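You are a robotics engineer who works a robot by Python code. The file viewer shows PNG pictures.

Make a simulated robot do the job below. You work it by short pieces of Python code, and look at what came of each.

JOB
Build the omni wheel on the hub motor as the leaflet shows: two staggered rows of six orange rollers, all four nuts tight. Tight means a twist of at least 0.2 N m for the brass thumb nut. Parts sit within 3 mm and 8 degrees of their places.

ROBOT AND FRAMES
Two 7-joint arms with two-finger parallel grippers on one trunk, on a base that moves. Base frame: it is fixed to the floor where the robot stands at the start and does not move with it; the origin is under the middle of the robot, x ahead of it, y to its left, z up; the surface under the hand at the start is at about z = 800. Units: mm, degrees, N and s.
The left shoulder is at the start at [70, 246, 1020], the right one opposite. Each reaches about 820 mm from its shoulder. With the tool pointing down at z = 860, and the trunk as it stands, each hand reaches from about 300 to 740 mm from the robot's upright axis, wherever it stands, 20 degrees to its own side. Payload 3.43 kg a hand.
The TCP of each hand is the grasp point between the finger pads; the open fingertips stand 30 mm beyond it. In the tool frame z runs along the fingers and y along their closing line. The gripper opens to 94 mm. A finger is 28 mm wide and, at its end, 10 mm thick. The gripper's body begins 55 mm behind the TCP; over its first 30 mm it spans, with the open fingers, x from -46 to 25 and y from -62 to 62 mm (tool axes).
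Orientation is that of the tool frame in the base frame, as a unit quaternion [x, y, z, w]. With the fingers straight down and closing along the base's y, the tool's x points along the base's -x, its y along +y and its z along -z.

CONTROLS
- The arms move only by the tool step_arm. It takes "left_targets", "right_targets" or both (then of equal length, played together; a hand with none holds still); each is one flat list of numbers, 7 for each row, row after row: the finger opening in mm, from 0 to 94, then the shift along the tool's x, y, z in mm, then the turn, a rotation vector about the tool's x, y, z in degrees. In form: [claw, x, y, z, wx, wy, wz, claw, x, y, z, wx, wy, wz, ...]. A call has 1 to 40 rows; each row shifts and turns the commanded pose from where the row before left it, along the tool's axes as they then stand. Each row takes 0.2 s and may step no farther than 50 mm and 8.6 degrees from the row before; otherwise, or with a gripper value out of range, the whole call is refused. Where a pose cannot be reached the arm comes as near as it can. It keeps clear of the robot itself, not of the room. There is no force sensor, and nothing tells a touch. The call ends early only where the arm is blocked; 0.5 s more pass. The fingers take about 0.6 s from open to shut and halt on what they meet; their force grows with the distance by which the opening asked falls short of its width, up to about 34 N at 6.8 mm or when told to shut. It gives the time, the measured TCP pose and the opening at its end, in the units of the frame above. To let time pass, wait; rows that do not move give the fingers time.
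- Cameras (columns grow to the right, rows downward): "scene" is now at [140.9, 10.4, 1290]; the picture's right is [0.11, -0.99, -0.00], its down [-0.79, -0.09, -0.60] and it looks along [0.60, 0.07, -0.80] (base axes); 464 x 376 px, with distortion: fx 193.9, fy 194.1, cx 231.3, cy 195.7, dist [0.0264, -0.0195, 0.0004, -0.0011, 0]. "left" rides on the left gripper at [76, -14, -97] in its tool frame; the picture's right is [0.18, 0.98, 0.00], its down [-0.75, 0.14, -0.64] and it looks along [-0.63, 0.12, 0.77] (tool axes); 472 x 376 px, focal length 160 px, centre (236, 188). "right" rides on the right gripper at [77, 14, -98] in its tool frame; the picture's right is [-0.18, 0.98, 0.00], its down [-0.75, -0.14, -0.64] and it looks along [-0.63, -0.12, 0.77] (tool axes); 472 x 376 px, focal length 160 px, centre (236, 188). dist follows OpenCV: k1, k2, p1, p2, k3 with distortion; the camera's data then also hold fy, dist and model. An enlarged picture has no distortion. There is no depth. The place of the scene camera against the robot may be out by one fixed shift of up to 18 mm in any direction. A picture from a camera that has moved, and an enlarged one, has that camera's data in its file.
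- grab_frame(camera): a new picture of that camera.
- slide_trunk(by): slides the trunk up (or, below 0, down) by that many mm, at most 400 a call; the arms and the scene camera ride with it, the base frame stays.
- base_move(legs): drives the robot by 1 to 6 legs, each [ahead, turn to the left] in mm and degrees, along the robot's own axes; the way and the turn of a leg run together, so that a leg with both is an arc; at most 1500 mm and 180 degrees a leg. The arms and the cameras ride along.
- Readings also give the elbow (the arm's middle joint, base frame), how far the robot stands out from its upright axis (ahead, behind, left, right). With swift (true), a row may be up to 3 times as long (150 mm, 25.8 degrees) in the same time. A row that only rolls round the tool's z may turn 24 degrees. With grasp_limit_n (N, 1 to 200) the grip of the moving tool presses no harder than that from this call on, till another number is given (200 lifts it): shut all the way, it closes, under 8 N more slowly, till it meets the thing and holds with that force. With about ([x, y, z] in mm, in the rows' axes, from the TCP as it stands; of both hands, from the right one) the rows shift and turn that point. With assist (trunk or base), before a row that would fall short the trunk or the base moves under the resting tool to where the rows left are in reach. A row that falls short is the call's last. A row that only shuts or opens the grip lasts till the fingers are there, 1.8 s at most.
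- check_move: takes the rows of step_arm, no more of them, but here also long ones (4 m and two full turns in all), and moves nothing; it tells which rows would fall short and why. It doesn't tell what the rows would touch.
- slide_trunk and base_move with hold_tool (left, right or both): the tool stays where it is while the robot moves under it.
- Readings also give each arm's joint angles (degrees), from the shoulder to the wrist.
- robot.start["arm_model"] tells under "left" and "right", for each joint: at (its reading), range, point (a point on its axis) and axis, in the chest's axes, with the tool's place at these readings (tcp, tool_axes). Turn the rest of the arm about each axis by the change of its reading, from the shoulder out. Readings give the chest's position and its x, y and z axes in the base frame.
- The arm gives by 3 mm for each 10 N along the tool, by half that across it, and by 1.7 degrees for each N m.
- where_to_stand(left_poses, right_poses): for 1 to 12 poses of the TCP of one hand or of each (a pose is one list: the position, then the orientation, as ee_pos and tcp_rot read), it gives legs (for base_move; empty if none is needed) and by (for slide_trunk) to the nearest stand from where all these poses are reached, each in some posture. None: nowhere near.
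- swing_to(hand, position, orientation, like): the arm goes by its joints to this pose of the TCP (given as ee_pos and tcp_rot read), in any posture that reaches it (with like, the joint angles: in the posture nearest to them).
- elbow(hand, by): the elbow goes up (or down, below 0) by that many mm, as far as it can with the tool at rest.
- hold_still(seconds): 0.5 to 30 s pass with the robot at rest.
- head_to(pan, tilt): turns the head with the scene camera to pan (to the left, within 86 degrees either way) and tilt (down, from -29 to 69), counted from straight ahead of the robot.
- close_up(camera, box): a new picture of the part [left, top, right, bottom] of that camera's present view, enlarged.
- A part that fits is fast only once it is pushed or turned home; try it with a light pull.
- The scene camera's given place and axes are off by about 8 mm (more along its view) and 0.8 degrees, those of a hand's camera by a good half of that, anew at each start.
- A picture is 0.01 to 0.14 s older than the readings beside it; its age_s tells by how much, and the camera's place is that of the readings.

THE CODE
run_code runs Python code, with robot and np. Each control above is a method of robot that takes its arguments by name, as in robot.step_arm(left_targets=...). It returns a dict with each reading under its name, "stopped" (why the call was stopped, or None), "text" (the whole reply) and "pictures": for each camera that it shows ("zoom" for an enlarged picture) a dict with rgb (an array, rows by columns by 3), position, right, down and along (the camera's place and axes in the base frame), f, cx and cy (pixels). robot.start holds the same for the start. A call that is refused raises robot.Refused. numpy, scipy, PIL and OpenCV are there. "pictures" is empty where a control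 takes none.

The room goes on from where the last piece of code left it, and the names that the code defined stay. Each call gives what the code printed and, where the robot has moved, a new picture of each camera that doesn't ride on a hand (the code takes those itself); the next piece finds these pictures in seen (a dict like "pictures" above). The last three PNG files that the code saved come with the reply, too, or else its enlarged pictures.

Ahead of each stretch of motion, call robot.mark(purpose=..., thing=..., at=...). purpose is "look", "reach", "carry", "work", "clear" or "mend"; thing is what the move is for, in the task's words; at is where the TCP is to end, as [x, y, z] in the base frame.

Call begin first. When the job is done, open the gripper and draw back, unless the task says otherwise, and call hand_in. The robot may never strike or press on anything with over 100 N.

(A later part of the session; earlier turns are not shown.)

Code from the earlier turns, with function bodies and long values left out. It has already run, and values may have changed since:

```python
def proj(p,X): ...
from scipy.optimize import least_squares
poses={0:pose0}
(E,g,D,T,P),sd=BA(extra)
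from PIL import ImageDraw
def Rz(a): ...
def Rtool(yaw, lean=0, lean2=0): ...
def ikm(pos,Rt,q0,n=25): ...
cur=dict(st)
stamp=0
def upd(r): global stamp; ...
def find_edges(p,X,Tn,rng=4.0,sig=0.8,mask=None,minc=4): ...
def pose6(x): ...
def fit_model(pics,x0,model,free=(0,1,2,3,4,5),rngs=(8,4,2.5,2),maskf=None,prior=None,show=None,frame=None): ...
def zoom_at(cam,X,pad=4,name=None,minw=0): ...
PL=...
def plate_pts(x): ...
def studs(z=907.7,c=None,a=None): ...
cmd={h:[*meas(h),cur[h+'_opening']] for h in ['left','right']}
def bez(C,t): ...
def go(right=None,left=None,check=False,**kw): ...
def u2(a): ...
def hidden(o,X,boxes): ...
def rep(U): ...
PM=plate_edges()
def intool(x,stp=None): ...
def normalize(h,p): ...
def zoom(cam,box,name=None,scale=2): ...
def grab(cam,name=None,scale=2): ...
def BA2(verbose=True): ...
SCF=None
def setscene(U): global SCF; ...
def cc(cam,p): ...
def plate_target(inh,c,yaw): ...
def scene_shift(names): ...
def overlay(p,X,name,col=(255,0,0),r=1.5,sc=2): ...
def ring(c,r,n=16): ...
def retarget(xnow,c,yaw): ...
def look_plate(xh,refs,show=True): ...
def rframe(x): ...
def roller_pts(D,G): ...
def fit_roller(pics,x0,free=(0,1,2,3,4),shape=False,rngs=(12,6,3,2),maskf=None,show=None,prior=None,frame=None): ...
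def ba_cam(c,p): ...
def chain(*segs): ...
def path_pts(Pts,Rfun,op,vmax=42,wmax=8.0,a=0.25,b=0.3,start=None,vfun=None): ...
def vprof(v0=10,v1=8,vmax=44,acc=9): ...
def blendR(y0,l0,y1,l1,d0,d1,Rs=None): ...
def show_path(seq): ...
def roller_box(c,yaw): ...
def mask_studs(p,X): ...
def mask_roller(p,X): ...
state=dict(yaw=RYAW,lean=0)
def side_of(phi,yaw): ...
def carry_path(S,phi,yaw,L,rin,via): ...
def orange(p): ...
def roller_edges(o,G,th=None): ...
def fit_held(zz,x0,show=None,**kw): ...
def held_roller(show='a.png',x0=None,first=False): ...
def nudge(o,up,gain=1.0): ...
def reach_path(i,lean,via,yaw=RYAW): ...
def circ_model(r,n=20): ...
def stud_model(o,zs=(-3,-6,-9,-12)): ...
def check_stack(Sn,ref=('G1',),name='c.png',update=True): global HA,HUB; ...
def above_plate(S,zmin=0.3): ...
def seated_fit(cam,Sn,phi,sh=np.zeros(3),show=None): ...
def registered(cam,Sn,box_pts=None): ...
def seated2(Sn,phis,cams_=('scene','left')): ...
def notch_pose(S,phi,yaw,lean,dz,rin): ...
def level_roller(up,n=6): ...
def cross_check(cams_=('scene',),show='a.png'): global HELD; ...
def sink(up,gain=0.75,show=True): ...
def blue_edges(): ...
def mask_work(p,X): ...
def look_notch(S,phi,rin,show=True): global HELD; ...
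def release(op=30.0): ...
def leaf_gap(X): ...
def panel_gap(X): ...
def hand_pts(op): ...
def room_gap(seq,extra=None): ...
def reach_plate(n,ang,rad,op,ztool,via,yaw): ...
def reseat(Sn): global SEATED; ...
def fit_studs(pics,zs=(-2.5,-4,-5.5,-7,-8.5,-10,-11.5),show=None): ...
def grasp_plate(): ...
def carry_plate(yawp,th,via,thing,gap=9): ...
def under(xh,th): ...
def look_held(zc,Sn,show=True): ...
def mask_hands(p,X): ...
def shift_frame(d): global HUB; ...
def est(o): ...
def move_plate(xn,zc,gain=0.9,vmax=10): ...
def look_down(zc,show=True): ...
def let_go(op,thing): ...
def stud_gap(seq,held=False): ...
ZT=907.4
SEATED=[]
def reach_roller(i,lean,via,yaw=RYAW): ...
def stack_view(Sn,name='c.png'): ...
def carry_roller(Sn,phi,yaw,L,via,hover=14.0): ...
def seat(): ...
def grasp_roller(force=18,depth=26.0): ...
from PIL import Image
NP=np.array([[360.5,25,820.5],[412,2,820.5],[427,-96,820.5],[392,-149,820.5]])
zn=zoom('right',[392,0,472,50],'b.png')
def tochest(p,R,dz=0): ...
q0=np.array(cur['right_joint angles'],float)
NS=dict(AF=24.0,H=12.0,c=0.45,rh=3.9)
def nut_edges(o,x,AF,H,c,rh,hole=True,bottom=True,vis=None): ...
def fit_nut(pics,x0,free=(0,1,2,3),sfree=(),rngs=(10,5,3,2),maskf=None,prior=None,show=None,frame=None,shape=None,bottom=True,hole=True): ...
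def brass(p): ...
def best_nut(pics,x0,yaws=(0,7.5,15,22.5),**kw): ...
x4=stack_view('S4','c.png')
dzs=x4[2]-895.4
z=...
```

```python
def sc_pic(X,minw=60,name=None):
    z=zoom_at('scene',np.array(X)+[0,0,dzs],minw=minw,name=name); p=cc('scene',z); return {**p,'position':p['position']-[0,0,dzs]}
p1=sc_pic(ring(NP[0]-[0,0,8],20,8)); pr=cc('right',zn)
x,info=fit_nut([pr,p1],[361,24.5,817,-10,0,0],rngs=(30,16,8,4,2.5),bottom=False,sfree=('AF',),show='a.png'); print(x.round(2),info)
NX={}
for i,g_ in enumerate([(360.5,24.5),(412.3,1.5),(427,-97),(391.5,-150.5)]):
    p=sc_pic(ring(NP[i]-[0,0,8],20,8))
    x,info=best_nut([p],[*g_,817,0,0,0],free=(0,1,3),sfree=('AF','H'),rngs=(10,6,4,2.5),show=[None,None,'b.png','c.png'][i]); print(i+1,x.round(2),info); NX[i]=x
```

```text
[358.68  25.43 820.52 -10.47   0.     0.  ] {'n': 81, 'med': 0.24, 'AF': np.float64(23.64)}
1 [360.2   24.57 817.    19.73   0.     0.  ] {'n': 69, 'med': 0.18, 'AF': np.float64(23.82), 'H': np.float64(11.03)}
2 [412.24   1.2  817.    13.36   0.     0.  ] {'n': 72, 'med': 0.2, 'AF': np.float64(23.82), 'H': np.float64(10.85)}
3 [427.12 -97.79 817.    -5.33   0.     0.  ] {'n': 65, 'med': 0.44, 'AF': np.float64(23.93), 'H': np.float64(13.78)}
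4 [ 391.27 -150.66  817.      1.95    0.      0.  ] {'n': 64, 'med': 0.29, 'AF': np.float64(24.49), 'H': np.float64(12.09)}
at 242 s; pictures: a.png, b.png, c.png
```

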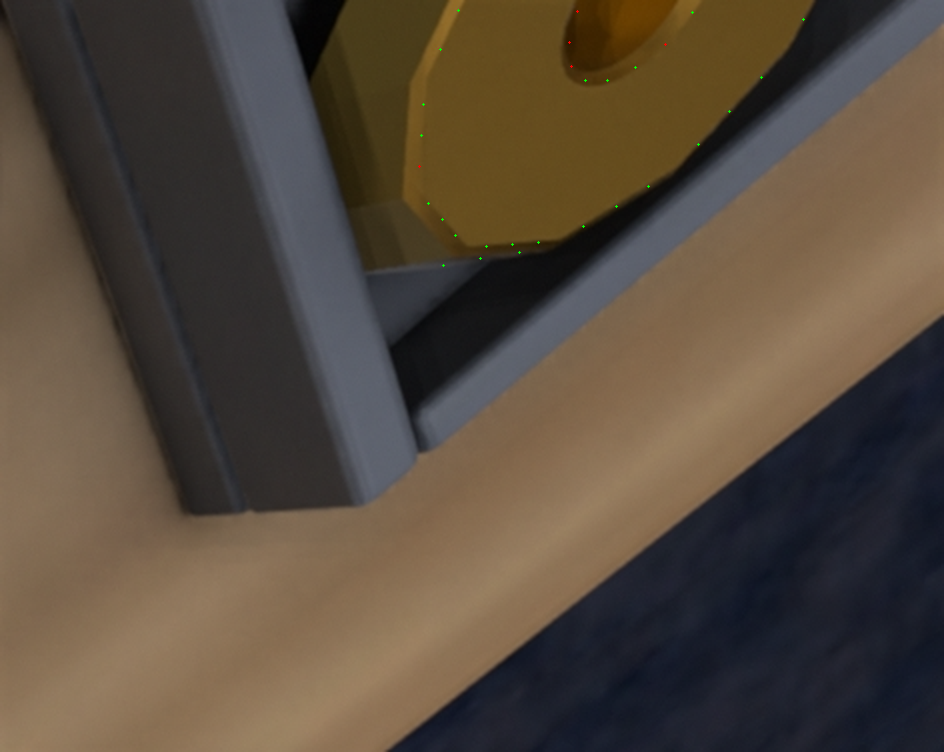

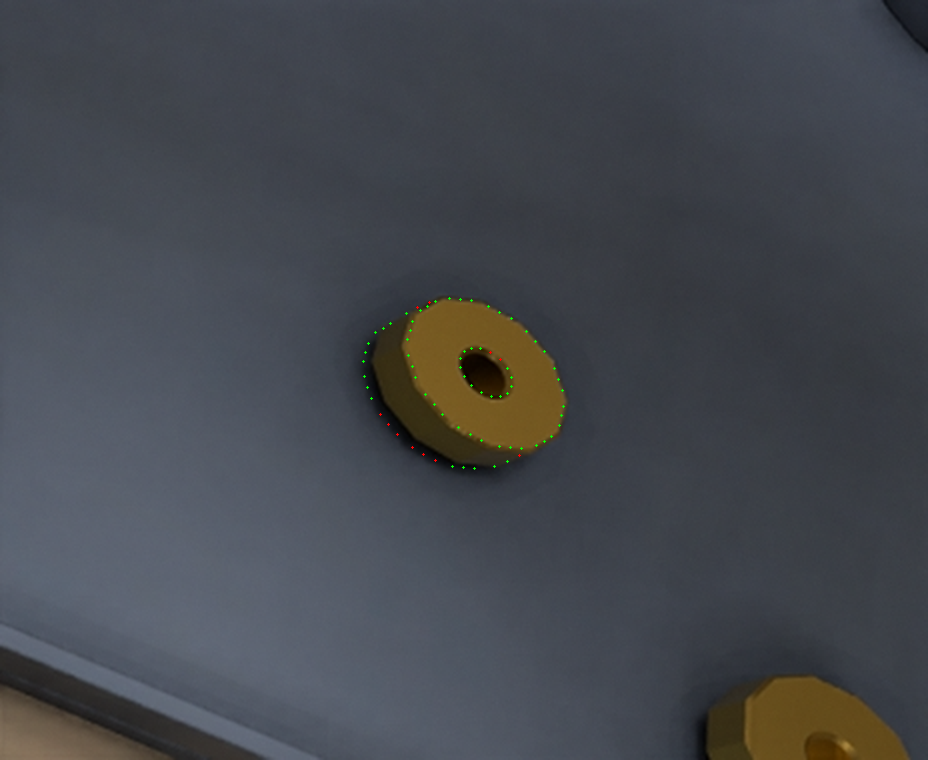

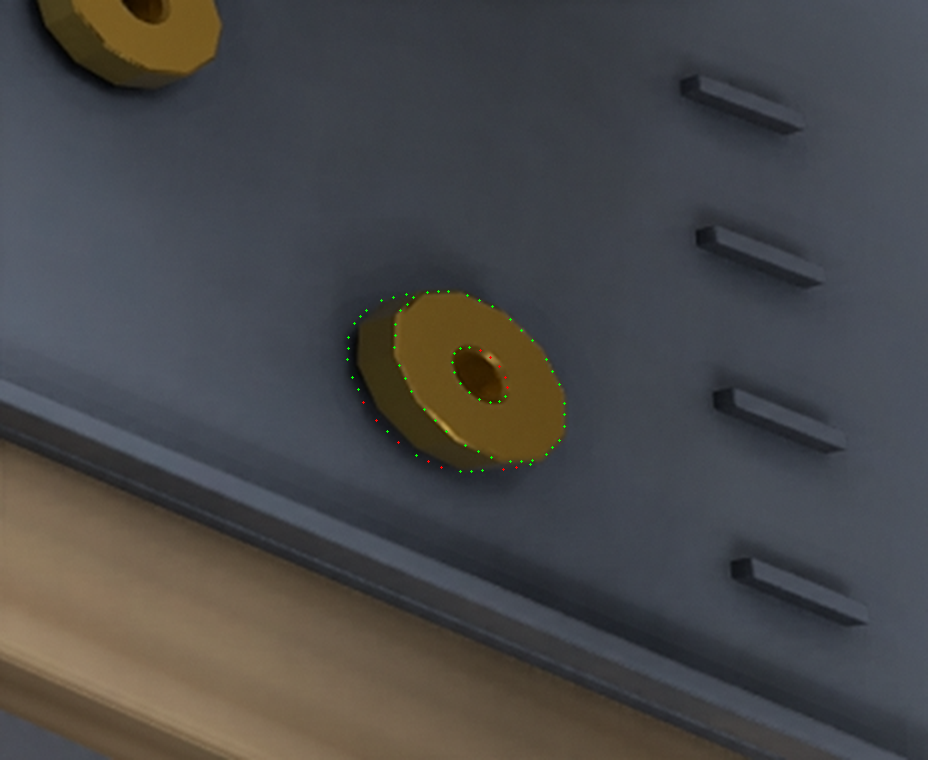

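```python
NS.update(AF=23.7,H=10.6)
for i,g_ in enumerate([(358.9,25.4),(410.6,2.4),(425.3,-96),(389.7,-148.6)]):
    p=sc_pic(ring(NP[i]-[0,0,8],20,8))
    x,info=best_nut([p],[*g_,820.4,0,0,0],free=(0,1,3),rngs=(8,5,3,2.5),bottom=False); print(i+1,x.round(2),info); NX[i]=x
ch0=np.array(cur['chest position']); b0={h:poses[stamp][h][0].copy() for h in('left','right')}
robot.mark(purpose='clear',thing='grey plate',at=list(map(float,cmd['right'][0]+[0,0,165])))
r=upd(robot.slide_trunk(by=165)); print(r['text'][:900])
print({h:(poses[stamp][h][0]-b0[h]).round(1) for h in b0},np.array(cur['chest position'])-ch0)
```

```text
1 [358.71  25.44 820.4  -10.24   0.     0.  ] {'n': 54, 'med': 0.17}
2 [410.42   2.21 820.4   13.52   0.     0.  ] {'n': 54, 'med': 0.2}
3 [425.22 -96.2  820.4   23.34   0.     0.  ] {'n': 52, 'med': 0.25}
4 [ 389.88 -149.01  820.4     1.84    0.      0.  ] {'n': 44, 'med': 0.48}
clock: 244.2
left_ee_pos: [338.3, 580.3, 1301.7]
left_tcp_rot: [0.001, 1.0, -0.001, -0.003]
left_opening: 94.0
left_joint angles: [165.8, 18.3, 6.8, 84.4, 11.6, -100.5, 11.6]
left_elbow: [29.5, 459.1, 1503.5]
right_ee_pos: [386.2, 219.6, 1079.6]
right_tcp_rot: [0.959, -0.282, 0.002, -0.002]
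right_opening: 70.2
right_joint angles: [110.5, 27.8, 75.4, 114.2, -47.3, -93.8, -12.5]
right_elbow: [452.3, -105.3, 1328.2]
trunk travel left (down, up): [-823.0, 17.0]
robot x, y, heading: [13.1, 88.9, 24.0]
stands out: [560.0, 272.0, 396.0, 422.0]
chest position: [11.1, 89.2, 1240.8]
chest axes: [[0.9134, 0.4071, 0.0], [-0.4071, 0.9134, 0.0], [0.0, 0.0, 1.0]]
head pan, tilt: [6.6, 53.0]
{'left': array([ -2.6,  -0.6, 166.2]), 'right': array([ -1.5,  -0.3, 163.1])} [ -0.7   0.9 163.5]
at 244 s; pictures: scene, 844_zoom.png, 846_zoom.png, 848_zoom.png
```

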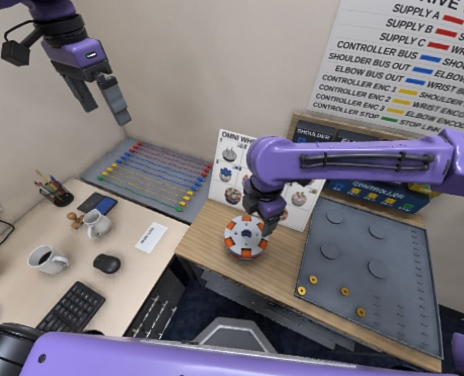

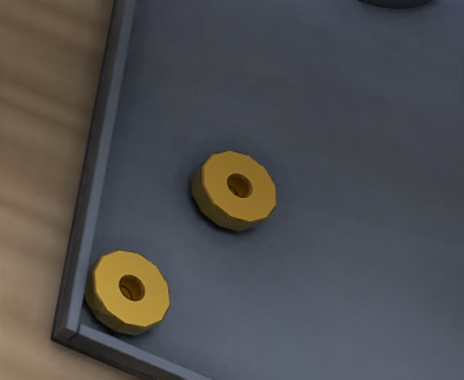

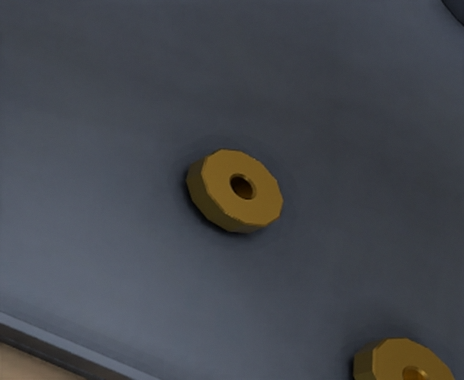

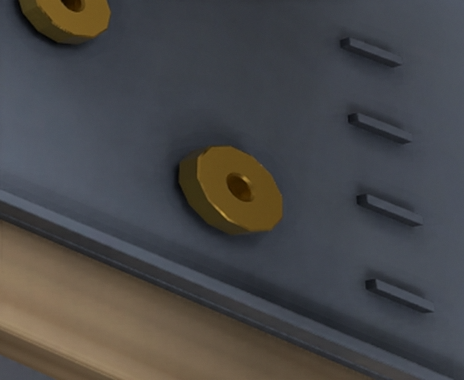

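```python
for h in ('left','right'): cmd[h][0]=cmd[h][0]+[0,0,165]
SCF={**SCF,'position':SCF['position']+[0,0,165]}
x4=stack_view('S4','c.png')
bx=np.r_[plate_pts(PL['S4']),studs(ZT)]
for cam in ('right','left'):
    z=zoom_at(cam,bx); xp,ip=fit_model([cc(cam,z)],PL['S4'],PM,maskf=mask_work,rngs=(12,6,3,2)); print(cam,xp.round(2),ip)
pics=[registered(c,'S4',bx) for c in ('right','left','scene')]; print([p[1] for p in pics])
xs,info=fit_studs([p[0] for p in pics],zs=(-2.5,-4,-5.5,-7,-8.5),show=['a.png','b.png']); print(xs.round(2),info)
```

```text
stack (scene) [411.71 256.17 899.82  26.59  -0.07   0.06] 207 0.05
right [410.82 256.64 896.4   26.55   0.11  -0.04] {'n': 269, 'med': 0.23862910921541278, 'inl': 0.9925650557620818}
left [409.69 255.66 896.51  26.56  -0.04   0.07] {'n': 269, 'med': 0.08092628841212038, 'inl': 0.9925650557620818}
[{'n': 269, 'med': 0.2572353434610453, 'inl': 0.9925650557620818}, {'n': 269, 'med': 0.07974332791652038, 'inl': 0.9925650557620818}, {'n': 211, 'med': 0.04752108729846489, 'inl': 1.0}]
[411.39 255.87  26.72   2.99] {'n': 96, 'med': np.float64(0.26)}
at 244 s; pictures: c.png, a.png, b.png
```

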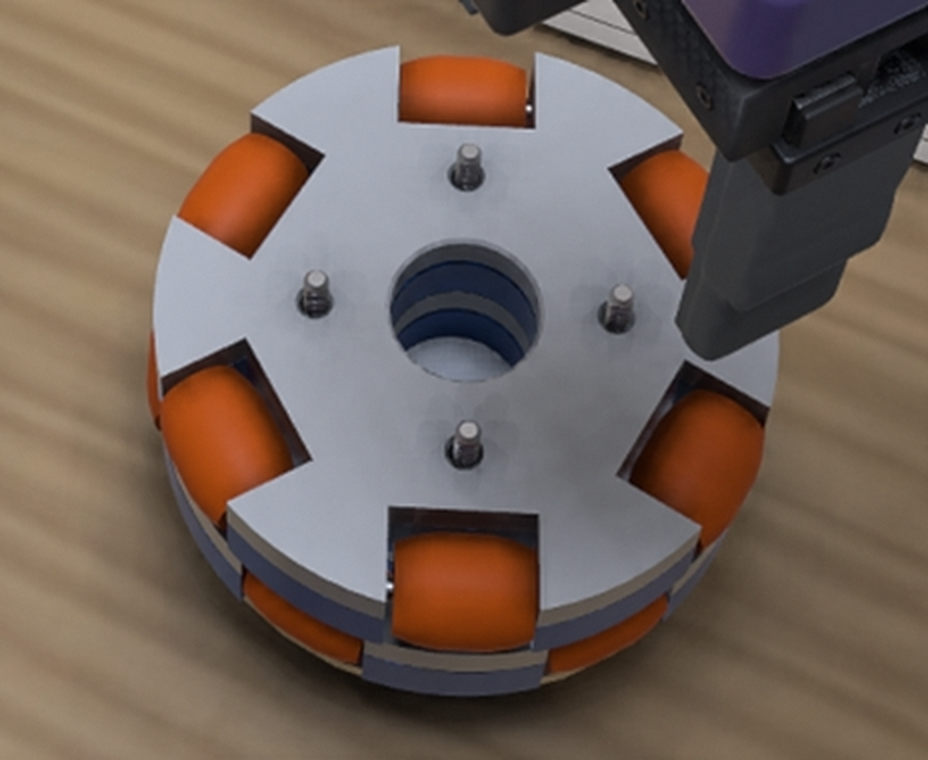

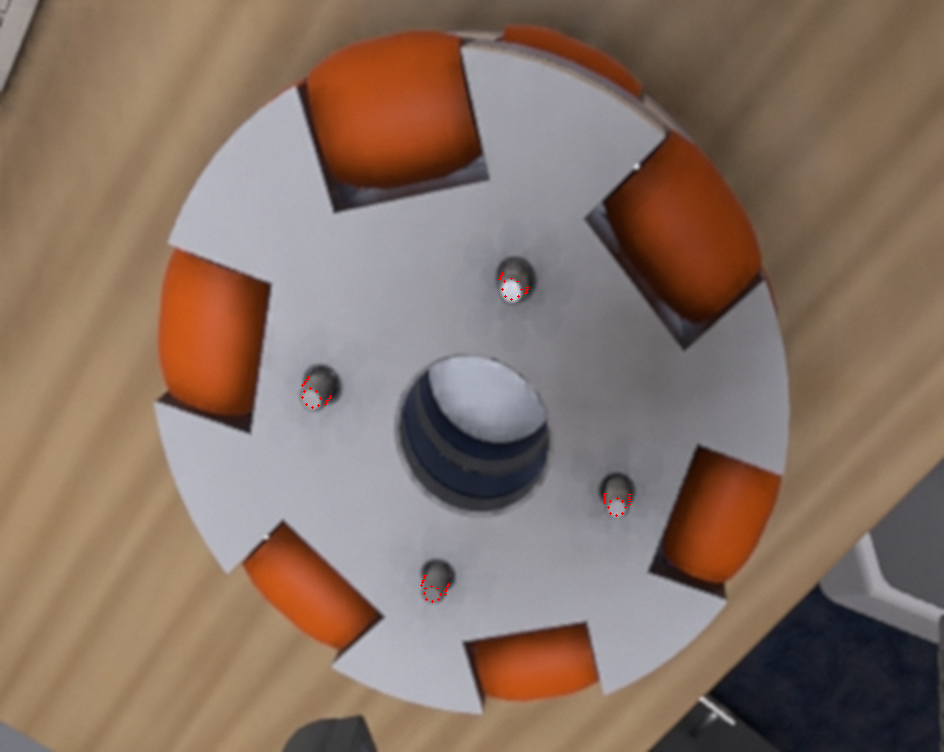

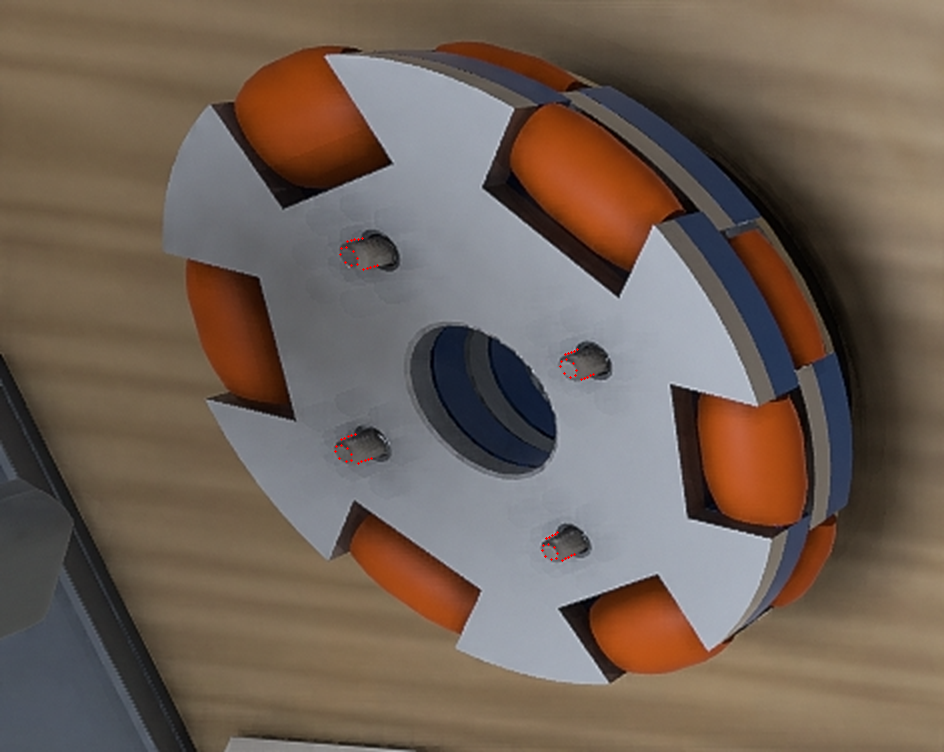

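```python
HUB=xs[:2].copy(); HA=float(xs[2])
def nut_box(x,r=20): return np.r_[ring(np.array(x[:3]),r,8),ring(np.array(x[:3])-[0,0,15],r,8)]
def look_nut(i,show='a.png',sfree=(),**kw):
    z=zoom_at('right',nut_box(NX[i]),minw=80); p=cc('right',z)
    x,info=fit_nut([p],NX[i],rngs=(28,14,7,4,2.5),maskf=mask_hands,sfree=sfree,show=show,**kw)
    t,R,_=poses[stamp]['right']; v=R.T@(x[:3]-t); print('nut',i+1,x.round(2),info,'in tool',v.round(2)); return x,v,p,info
def reach_nut(i,yaw,pts,op=36,hov=20,d0=0,**kw):
    p0,R0,o0=cmd['right']; ph=NX[i][:3]+[0,0,30+hov]
    seq=path_pts(pts+[ph+[0,0,10],ph],blendR(state['yaw'],0,yaw,0,d0,15),lambda l:o0 if l<d0 else op,vfun=vprof(v0=9,v1=5,acc=8),**kw)
    r=go(seq,check=True)
    if 'every row is in reach' not in r['text']: show_path(seq); raise RuntimeError('reach')
    robot.mark(purpose='reach',thing='brass thumb nut',at=list(map(float,NX[i][:3]+[0,0,21])))
    go(seq); state.update(yaw=yaw,lean=0,i=i,op=op)
print(state['yaw'])
reach_nut(1,223.5,[np.array([400,130,1020.]),NX[1][:3]+[2,10,100]])
x,v,pn1,info=look_nut(1,sfree=('H',))
x_,v_,pn0,info=look_nut(0,show='b.png',bottom=False)
```

```text
147.40221137795493
14 rows: every row is in reach
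right t 247.5 pos [411.9   2.2 869.3] err [ 1.5 -0.  -1.1] [ 0.45 -0.19 -0.07] open 36.2 q [  81.   70.   63.  131.  -96.  -77. -110.]
nut 2 [412.66   3.57 826.17  13.28   0.     0.  ] {'n': 73, 'med': 0.11, 'H': np.float64(0.47)} in tool [ 0.73 -0.3  43.54]
nut 1 [362.93  25.94 825.92 -11.01   0.     0.  ] {'n': 14, 'med': 0.17} in tool [-20.04 -50.71  43.8 ]
at 247 s; pictures: scene, a.png, b.png
```

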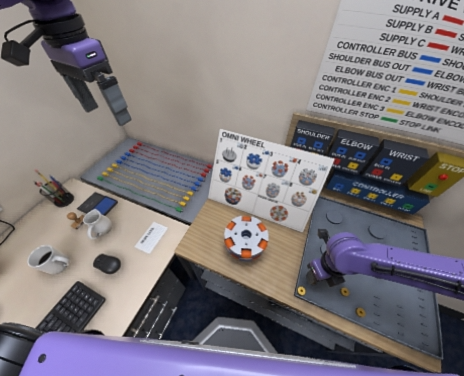

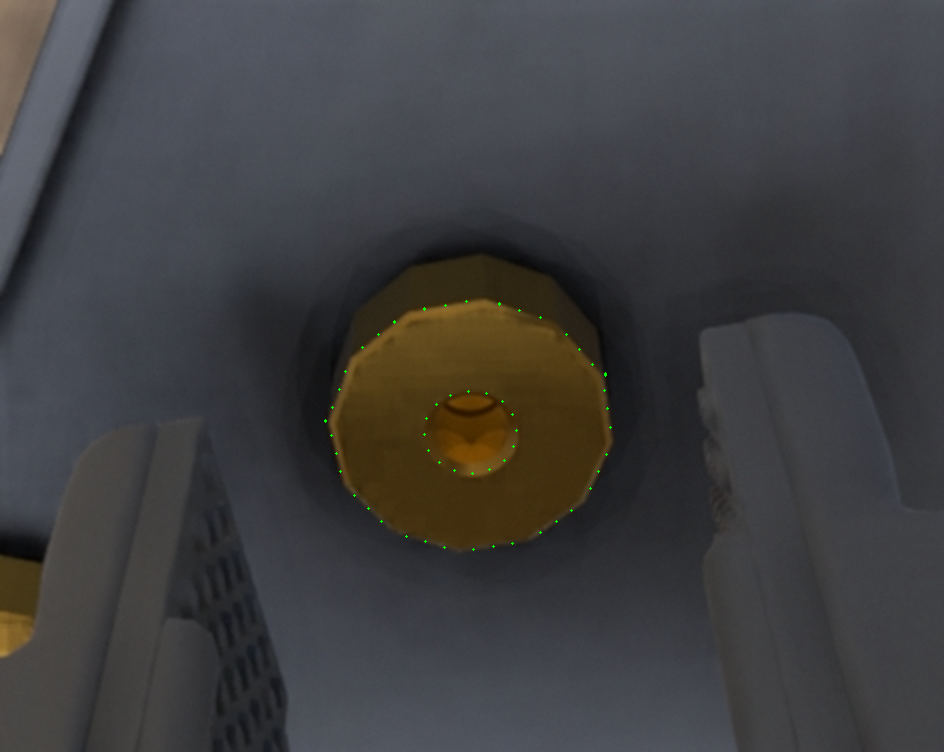

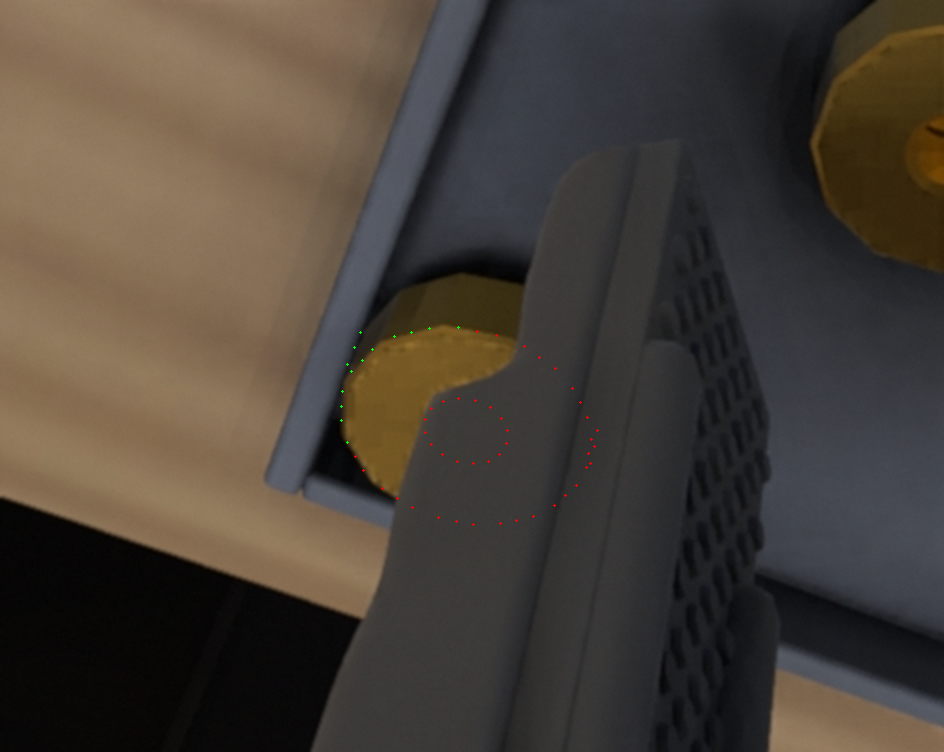

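```python
def cross(o1,d1,o2,d2):
    d1=d1/np.linalg.norm(d1); d2=d2/np.linalg.norm(d2); s=np.linalg.lstsq(np.c_[d1,-d2],o2-o1,rcond=None)[0]; a=o1+s[0]*d1; b=o2+s[1]*d2; return (a+b)/2,np.linalg.norm(a-b)
oS=SCF['position']-[0,0,165+2.8]
print(cross(pn1['position'],x[:3]-pn1['position'],oS,NX[1][:3]-oS), pn1['position'].round(1), oS.round(1))
gl=grab('left'); print(proj(cc('left',gl),np.array([NX[k][:3] for k in range(4)])))
zl=zoom_at('left',np.r_[nut_box(NX[0]),nut_box(NX[1])],minw=60,name='c.png')
```

```text
(array([410.222,   2.121, 820.833]), np.float64(0.4239012170496251)) [477.6  47.7 967.1] [ 131.   154.9 1339.2]
[[ 42.475  54.355]
 [ 43.733  74.448]
 [  9.841  72.964]
 [-20.361  53.641]]
at 247 s; pictures: c.png
```

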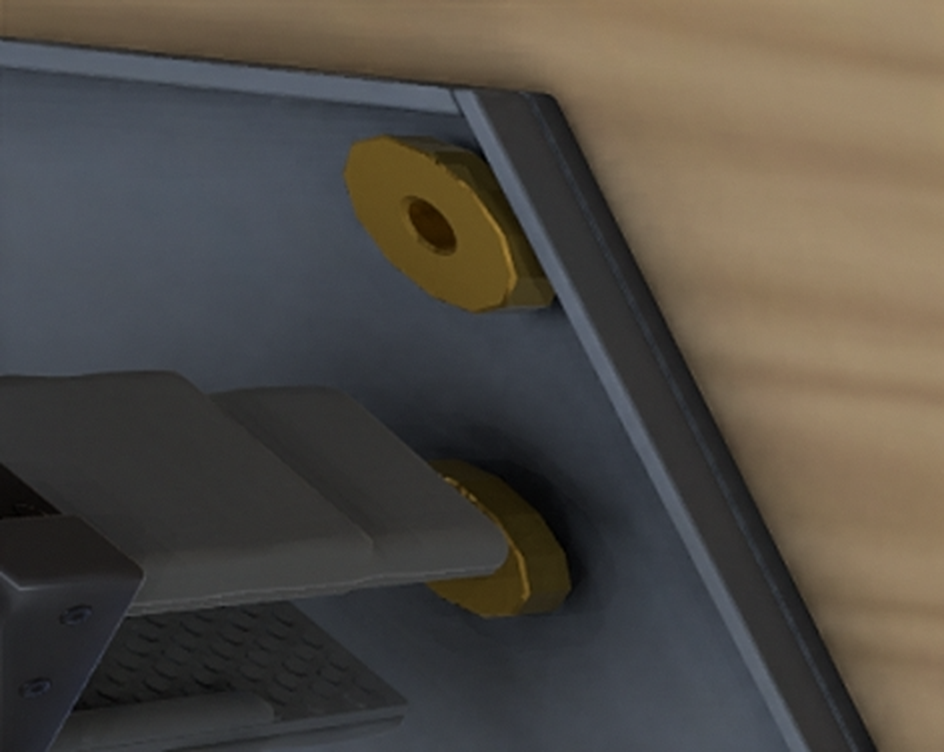

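```python
def nut_edges(o,x,AF,H,c,rh,hole=True,bottom=True,vis=None):
    X=[];T=[];K=[]; a=AF/2; s=a*np.tan(np.pi/12)
    if vis is None: vis=[u2(30*k)@o>a+0.02*np.linalg.norm(o) for k in range(12)]
    for k in range(12):
        n=u2(30*k); t=u2(30*k+90)
        for f in(-0.55,0,0.55):
            X.append(n*a+t*s*f+[0,0,-c]); T.append(t); K.append(0 if vis[k] else 1)
            if vis[k] and bottom and u2(30*k)@o>a+0.12*np.linalg.norm(o[:2]) or (vis[k] and bottom): X.append(n*a+t*s*f+[0,0,-H]); T.append(t); K.append(2)
    if hole:
        for k in range(16): X.append(u2(22.5*k)*rh); T.append(u2(22.5*k+90)); K.append(4)
    return np.array(X),np.array(T),np.array(K),vis
NS.update(AF=24.0,H=10.0,c=0.5,rh=4.1)
x,info=fit_nut([pn1],[410.2,2.1,820.7,13.3,0,0],rngs=(6,4,2.5),bottom=False,sfree=('rh',)); print(x.round(2),info)
x,info=fit_nut([pn1],x,free=(3,),rngs=(8,4,2.5),sfree=('H','rh'),show='a.png'); print(x.round(2),info)
t,R,_=poses[stamp]['right']; print(R.T@(x[:3]-t))
```

```text
[410.58   2.16 821.93  13.03   0.     0.  ] {'n': 52, 'med': 0.08, 'rh': np.float64(4.1)}
[410.58   2.16 821.93  13.07   0.     0.  ] {'n': 67, 'med': 0.12, 'H': np.float64(9.32), 'rh': np.float64(4.1)}
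[-1.781 -0.679 47.766]
at 247 s; pictures: a.png
```

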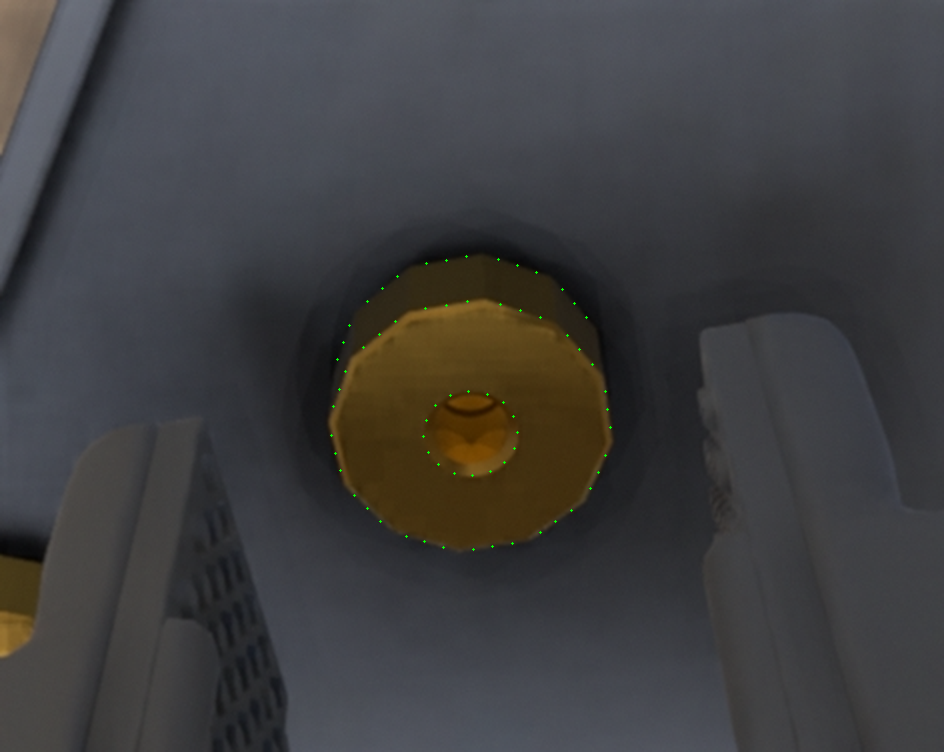

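```python
NS.update(H=9.4); NX[1]=x.copy(); state['v']=R.T@(x[:3]-t)
for k in (0,2,3): NX[k][2]=821.3
def fit_held_nut(x0,show='b.png',free=(0,1,2,3),rngs=(20,10,5,3,2),prior=None,**kw):
    """nut in the tool's frame; pose x with z up = -tool z (frame F)"""
    t,R,_=poses[stamp]['right']; F=(t,R@np.diag([1.,-1,-1]))
    z=zoom('right',[200,133,280,197]); p=cc('right',z)
    x,info=fit_nut([p],x0,free=free,rngs=rngs,maskf=mask_hands,frame=F,show=show,prior=prior,**kw); return x,info,p
def grasp_nut(depth=20.5,force=12,gain=0.75):
    p0,R0,_=cmd['right']; v=state['v']; d=R0@(np.array([v[0]*gain,v[1]*gain,v[2]-depth])); p1=p0+d; print('move',d.round(1))
    dy=((NX[state['i']][3]-state['yaw'])+15)%30-15; R1=Rz(dy)@R0 if abs(dy)>1 else R0
    if abs(dy)>1: state['yaw']+=dy
    seq=[(p0+d*[s**0.5,s**0.5,s],R1,state['op']) for s in (0.25,0.6,0.87,1)]+[(p1,R1,0)]
    go(seq,grasp_limit_n=force)
    x,info,p=fit_held_nut([0,0,-depth,0,0,0]); print('held',x.round(2),info); state['nin']=x; return x,info,p
x,info,p=grasp_nut()
x2,info2,p=fit_held_nut(x,show=None,free=(0,1,2,3,4,5),rngs=(3,2)); print(x2.round(2),info2)
```

```text
move [ -1.3  -0.6 -27.3]
right t 249.8 pos [410.7   0.9 842. ] err [ 1.6 -0.8 -1.1] [ 0.45 -0.19 -0.07] open 23.5 q [  77.   68.   62.  128. -100.  -74. -110.]
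held [  0.71   0.19 -20.31  -0.18   0.     0.  ] {'n': 43, 'med': 0.21}
[  0.04  -0.11 -20.84   0.18  -0.16   0.48] {'n': 42, 'med': 0.13}
at 250 s; pictures: scene, b.png
```

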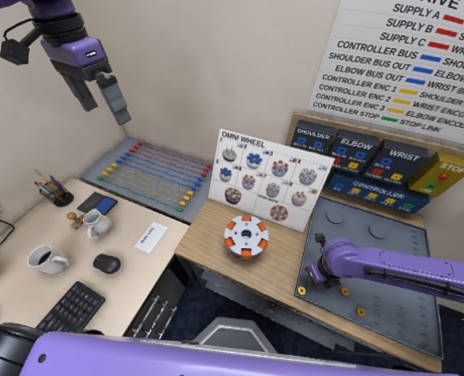

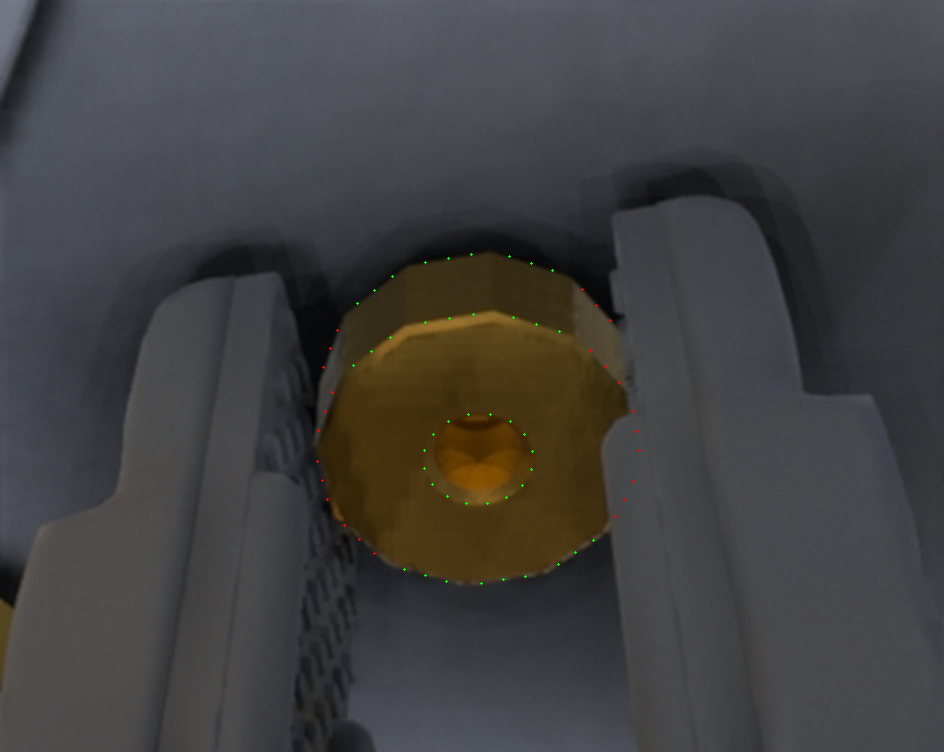

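```python
NH=15.5
def stud_xy(k,xp=None):
    """stud k's top, given the top plate's measured pose xp"""
    s=studs(ZT,HUB,HA)[k]
    if xp is None: return s
    S=PL['S4']; return np.array(xp[:3])+Rz(xp[3]-S[3])@(s-np.array(S[:3]))
NUTS={}
def mask_nuts(p,X,extra=()):
    ok=mask_work(p,X); o=p['position']
    for c in list(NUTS.values())+list(extra):
        for z in np.linspace(c[2]-11,c[2],4):
            Q=o+(X-o)*((z-o[2])/(X[:,2]-o[2]))[:,None]; ok&=np.linalg.norm(Q[:,:2]-c[:2],axis=1)>13.5
    return ok
def look_plate(cam='right',show=None,extra=(),x0=None):
    x0=state.get('xp',PL['S4']) if x0 is None else x0; x0=[*x0[:2],895.4,x0[3],0,0]
    z=zoom_at(cam,np.r_[plate_pts(x0),studs(ZT+25)],pad=3); p=cc(cam,z)
    xp,ip=fit_model([p],x0,PM,maskf=lambda p_,X:mask_nuts(p_,X,extra),rngs=(12,6,3,2),show=show,prior=[9,9,9,3,.05,.05]); return xp,ip,p
def carry_nut(k,yaw,via,gap=5):
    p0,R0,_=cmd['right']; n=state['nin']; R1=Rtool(yaw); ph=stud_xy(k)+[0,0,gap+NH]-R1@(n[:3]*[1,-1,-1])
    seq=path_pts([p0+[0,0,15],p0+[2,3,55]]+via(ph)+[ph+[0,0,10],ph],blendR(state['yaw'],0,yaw,0,20,15),0,vfun=vprof(v0=8,v1=3,acc=8))
    low=min(p_[2]-21-NH-(911.5 if NUTS else ZT) for p_,_,_ in seq if np.linalg.norm(p_[:2]-HUB)<105 and np.linalg.norm(p_[:2]-ph[:2])>6)
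    r=go(seq,check=True); print('over the studs',round(low,1))
    if 'every row is in reach' not in r['text'] or low<4: show_path(seq); raise RuntimeError('reach')
    robot.mark(purpose='carry',thing='brass thumb nut',at=list(map(float,ph-[0,0,gap+2])))
    go(seq); state.update(yaw=yaw,k=k)
def look_on(show=True,free=(0,1,2,3,4,5),nin=None,rngs=(8,4,3,2)):
    k=state['k']; x,info,pn=fit_held_nut(state['nin'] if nin is None else nin,show='a.png' if show else None,free=free,rngs=rngs,prior=[9,9,9,9,1,1])
    t,R,_=poses[stamp]['right']; c=t+R@(x[:3]*[1,-1,-1])
    xp,ip,pp=look_plate(show='b.png' if show else None,extra=[c]); s=stud_xy(k,xp); state['xp']=xp
    ax=R.T@(s-t); d=c-s
    print('nut in tool',x.round(2),info,'| plate',xp.round(2),ip['n'],round(ip['med'],2))
    print('nut top - stud top',d.round(2),'| nut top over plate %.2f'%(c[2]-xp[2]),'| stud in tool',ax.round(2))
    return dict(x=x,c=c,s=s,d=d,ax=ax,xp=xp,ok=info['med']<0.4 and ip['med']<0.35 and ip['n']>50,pn=pn,pp=pp)
state['nin']=x2
carry_nut(0,288,lambda ph:[[408,70,970],ph+[3,-25,28]])
o=look_on(); print(cur["right joints allow a turn about the tool's z of"])
zl=zoom_at('left',nut_box(o['c'],25),minw=70,name='c.png')
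```

```text
14 rows: every row is in reach
over the studs 19.4
right t 253.1 pos [379.  239.5 948.3] err [-0.1 -0.1 -0.4] [ 0.08 -0.48 -0.27] open 23.5 q [  86.   23.   77.  108.  -71.  -92. -150.]
nut in tool [  0.56  -0.95 -22.08   0.57  -0.41  -3.94] {'n': 47, 'med': 0.46} | plate [411.23 256.49 896.12  26.67  -0.    -0.01] 215 0.18
nut top - stud top [ 1.31  1.44 18.18] | nut top over plate 30.18 | stud in tool [-0.4  -0.89 40.25]
[360.0, -20.0]
at 253 s; pictures: scene, a.png, b.png, c.png
```

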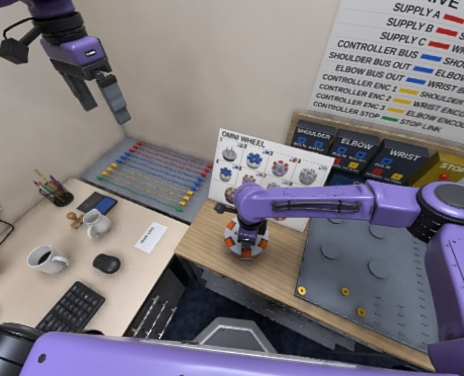

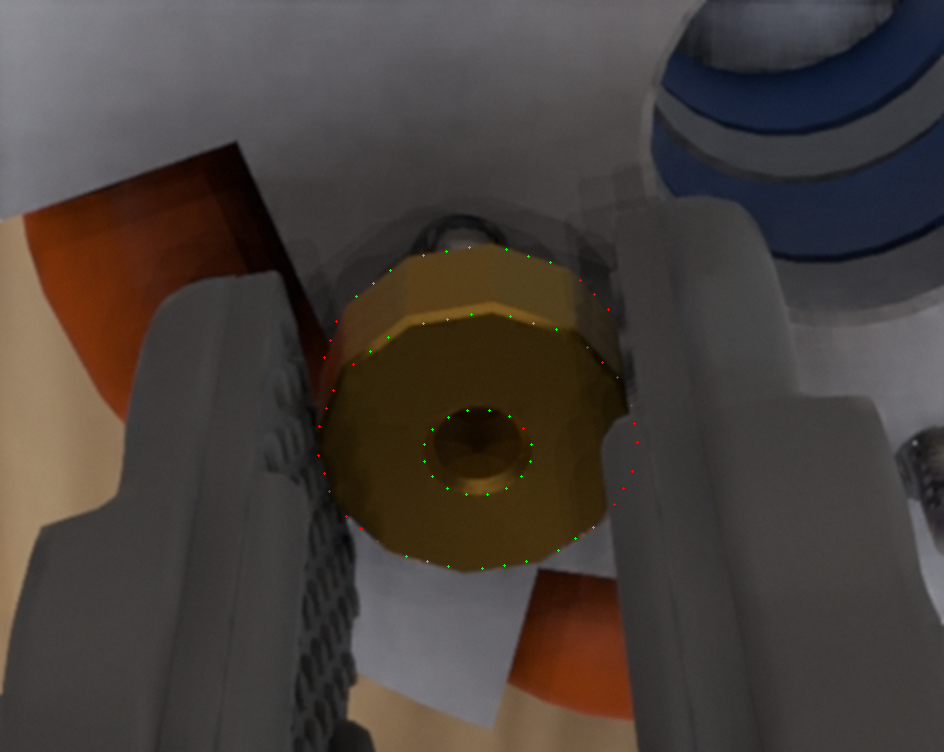

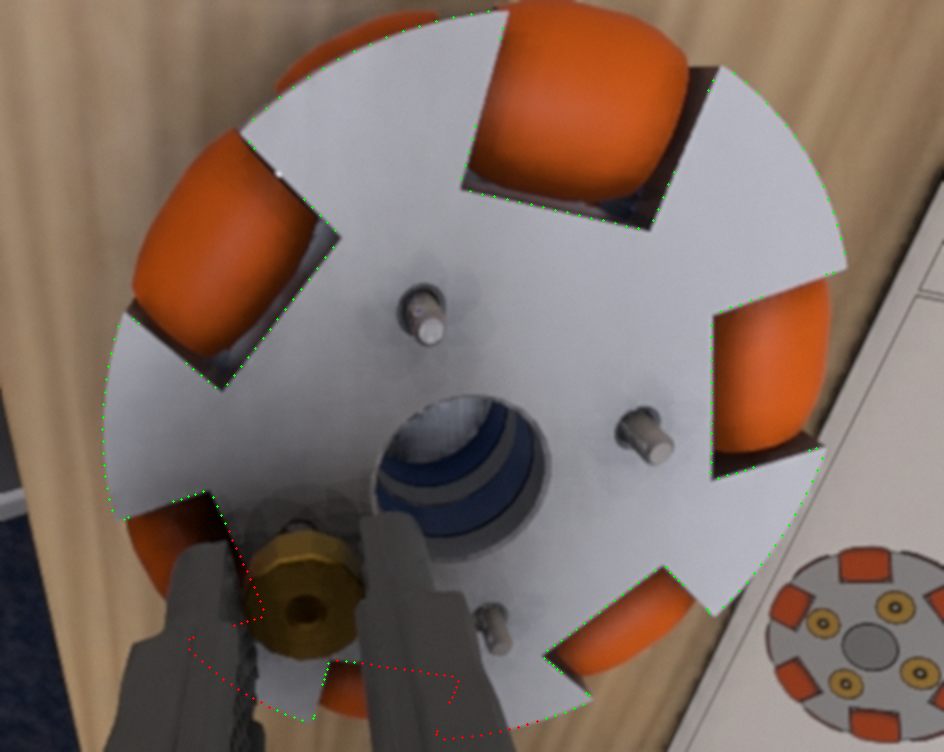

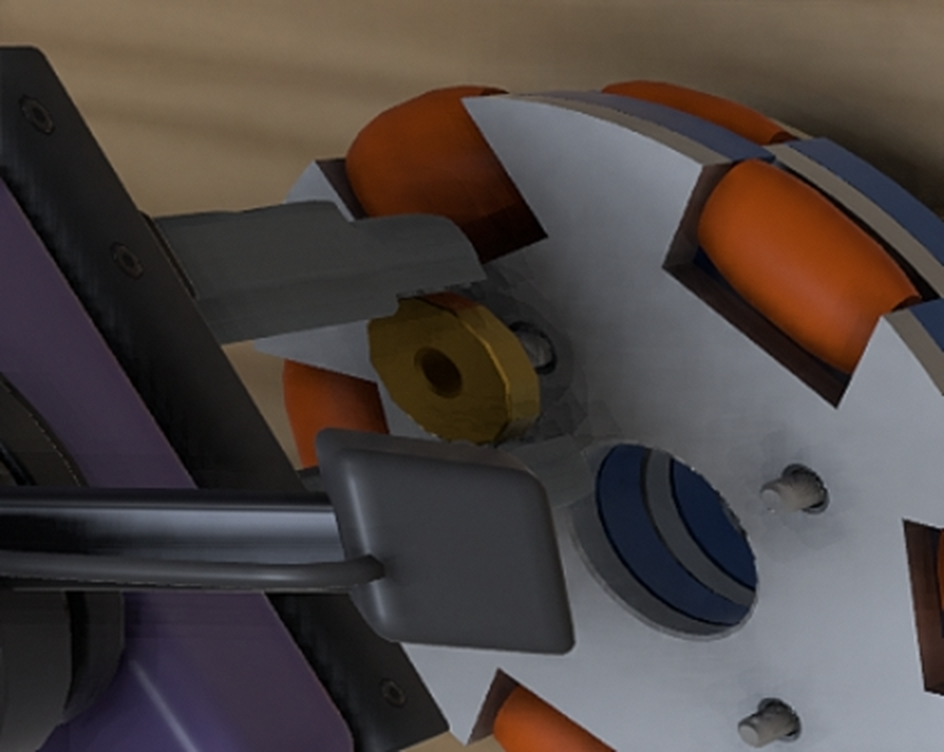

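```python
def nut_edges(o,x,AF,H,c,rh,hole=True,bottom=True,vis=None):
    """hole=False: outline only; hole=True: with both chamfer lines and the hole"""
    X=[];T=[];K=[]; a=AF/2; s=a*np.tan(np.pi/12)
    if vis is None: vis=[u2(30*k)@o>a for k in range(12)]
    for k in range(12):
        n=u2(30*k); t=u2(30*k+90)
        for f in(-0.6,-0.2,0.2,0.6):
            if not vis[k]: X.append(n*a+t*s*f+[0,0,-c]); T.append(t); K.append(1)
            else:
                if bottom: X.append(n*a+t*s*f+[0,0,-H]); T.append(t); K.append(2)
                if hole or not bottom: X.append(n*a+t*s*f+[0,0,-c]); T.append(t); K.append(0)
                if hole: X.append(n*(a-c)+t*s*f*0.95); T.append(t); K.append(3)
    if hole:
        for k in range(16): X.append(u2(22.5*k)*rh); T.append(u2(22.5*k+90)); K.append(4)
    return np.array(X),np.array(T),np.array(K),vis
def chroma(p):
    c=p['rgb'].astype(float)+4; f=np.clip((np.minimum(c[...,0],c[...,1]*1.25)-c[...,2])/(c.sum(-1)/3+6),0,1.0)*110
    return {**p,'rgb':np.repeat(f[...,None],3,-1)}
def mask_tips(p,X):
    """as mask_hands, but with a tight model of the finger tips"""
    t,R,op=poses[p['stamp']]['right']; o=R.T@(p['position']-t); w=op/2+0.15; B=[]
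    for s in(-1,1):
        for (y0,y1,xh,z0,z1) in((w,w+9.5,13.4,0,30),(w-0.3,w+16,14.5,-55,2)):
            B.append((np.array([-xh,min(s*y0,s*y1),z0]),np.array([xh,max(s*y0,s*y1),z1])))
    if np.linalg.norm(o)>200: return mask_hands(p,X)
    return ~hidden(o,(X-t)@R,B)
def fit_nut2(pics,x0,free=(0,1,2,3),rngs=(14,7,4),frame=None,show=None,prior=None,sfree=(),maskf=mask_tips):
    f0=[f for f in free if f<4]
    x,_=fit_nut([chroma(p) for p in pics],x0,free=f0,rngs=rngs,maskf=maskf,frame=frame,hole=False,prior=prior)
    return fit_nut(pics,x,free=free,rngs=(2.2,1.8,1.5),maskf=maskf,frame=frame,show=show,prior=prior,sfree=sfree)
t,R,_=poses[stamp]['right']; F=(t,R@np.diag([1.,-1,-1]))
for pp_,Fp,nm in ((p,(poses[p['stamp']]['right'][0],poses[p['stamp']]['right'][1]@np.diag([1.,-1,-1])),'b.png'),(o['pn'],F,'a.png')):
    for fr in ((0,1,2,3),(0,1,2,3,4,5)):
        x,info=fit_nut2([pp_],[0,0,-21,0,0,0],free=fr,frame=Fp,show=nm,sfree=('H','c','rh')); print(x.round(2),info)
```

```text
[  0.09  -0.14 -20.76   0.12   0.     0.  ] {'n': 90, 'med': 0.19, 'H': np.float64(9.32), 'c': np.float64(0.51), 'rh': np.float64(4.11)}
[ -0.13  -0.08 -21.09   0.13  -0.06   0.55] {'n': 87, 'med': 0.17, 'H': np.float64(9.51), 'c': np.float64(0.53), 'rh': np.float64(4.12)}
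[ -0.53  -0.01 -23.21  -0.36   0.     0.  ] {'n': 84, 'med': 0.17, 'H': np.float64(9.42), 'c': np.float64(0.51), 'rh': np.float64(4.17)}
[ -0.61   0.01 -23.33  -0.32   0.02   0.14] {'n': 84, 'med': 0.16, 'H': np.float64(9.48), 'c': np.float64(0.52), 'rh': np.float64(4.17)}
at 253 s; pictures: b.png, a.png
```

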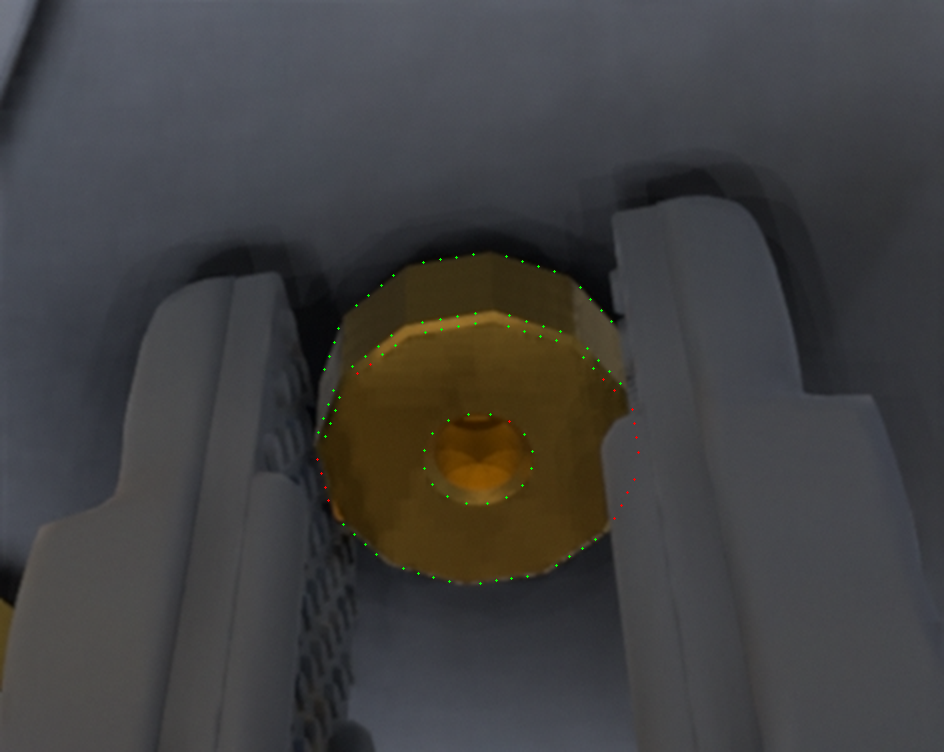

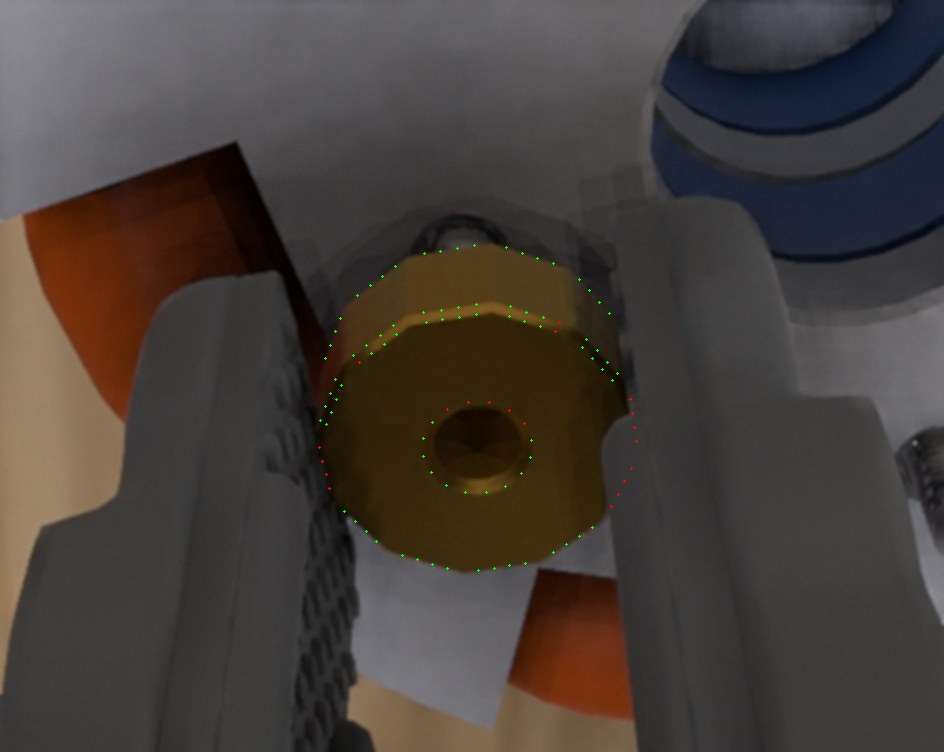

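```python
NS.update(H=9.45,rh=4.13)
def reg(p,xp):
    t,R=pose6(xp); t0,R0=pose6(PL['S4']); dR=R0@R.T
    return {**p,'position':t0+dR@(p['position']-t),'right':dR@p['right'],'down':dR@p['down'],'along':dR@p['along']}
def both_views(c0,yaw0,show=True,free=(0,1,2,3)):
    """nut in the frame in which the top plate is at PL['S4']"""
    pics=[]; xps={}
    for cam in('right','left'):
        xp,ip,pp=look_plate(cam,extra=[c0]); xps[cam]=xp
        cw=np.array(xp[:3])+Rz(xp[3]-PL['S4'][3])@(c0-np.array(PL['S4'][:3]))
        z=zoom('right',[200,133,280,197]) if cam=='right' else zoom_at('left',nut_box(cw,18),minw=60)
        pics.append(reg(cc(cam,z),xp)); print(cam,xp.round(2),ip['n'],round(ip['med'],2))
    return pics,xps
S4=np.array(PL['S4'][:3]); c0=o['c']-np.array(o['xp'][:3])+S4
pics,xps=both_views(c0,18)
def mask_reg(xps):
    def m(p,X):
        cam='right' if p['f']>600 and np.linalg.norm(p['position']-X.mean(0))<300 else 'left'
        t,R=pose6(xps[cam]); t0,R0=pose6(PL['S4']); dR=R@R0.T
        return mask_tips({**p,'position':t+dR@(p['position']-t0)},t+(X-t0)@dR.T)
    return m
x,info=fit_nut2(pics[::-1],[*c0,18,0,0],show='c.png',maskf=mask_reg(xps)); print(x.round(2),info,'from stud',(x[:3]-stud_xy(0)).round(2))
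t,R,_=poses[stamp]['right']; tp,Rp=pose6(xps['right']); cw=tp+Rp@pose6(PL['S4'])[1].T@(x[:3]-S4); print('in tool',(R.T@(cw-t)).round(2))
```

```text
right [411.21 256.48 896.14  26.66   0.    -0.  ] 216 0.18
left [410.44 255.22 895.98  26.64  -0.02  -0.01] 194 0.07
[380.03 239.73 924.28  17.06   0.     0.  ] {'n': 108, 'med': 0.23} from stud [ 0.79  0.04 16.88]
in tool [-0.62 -0.01 23.35]
at 253 s; pictures: c.png
```

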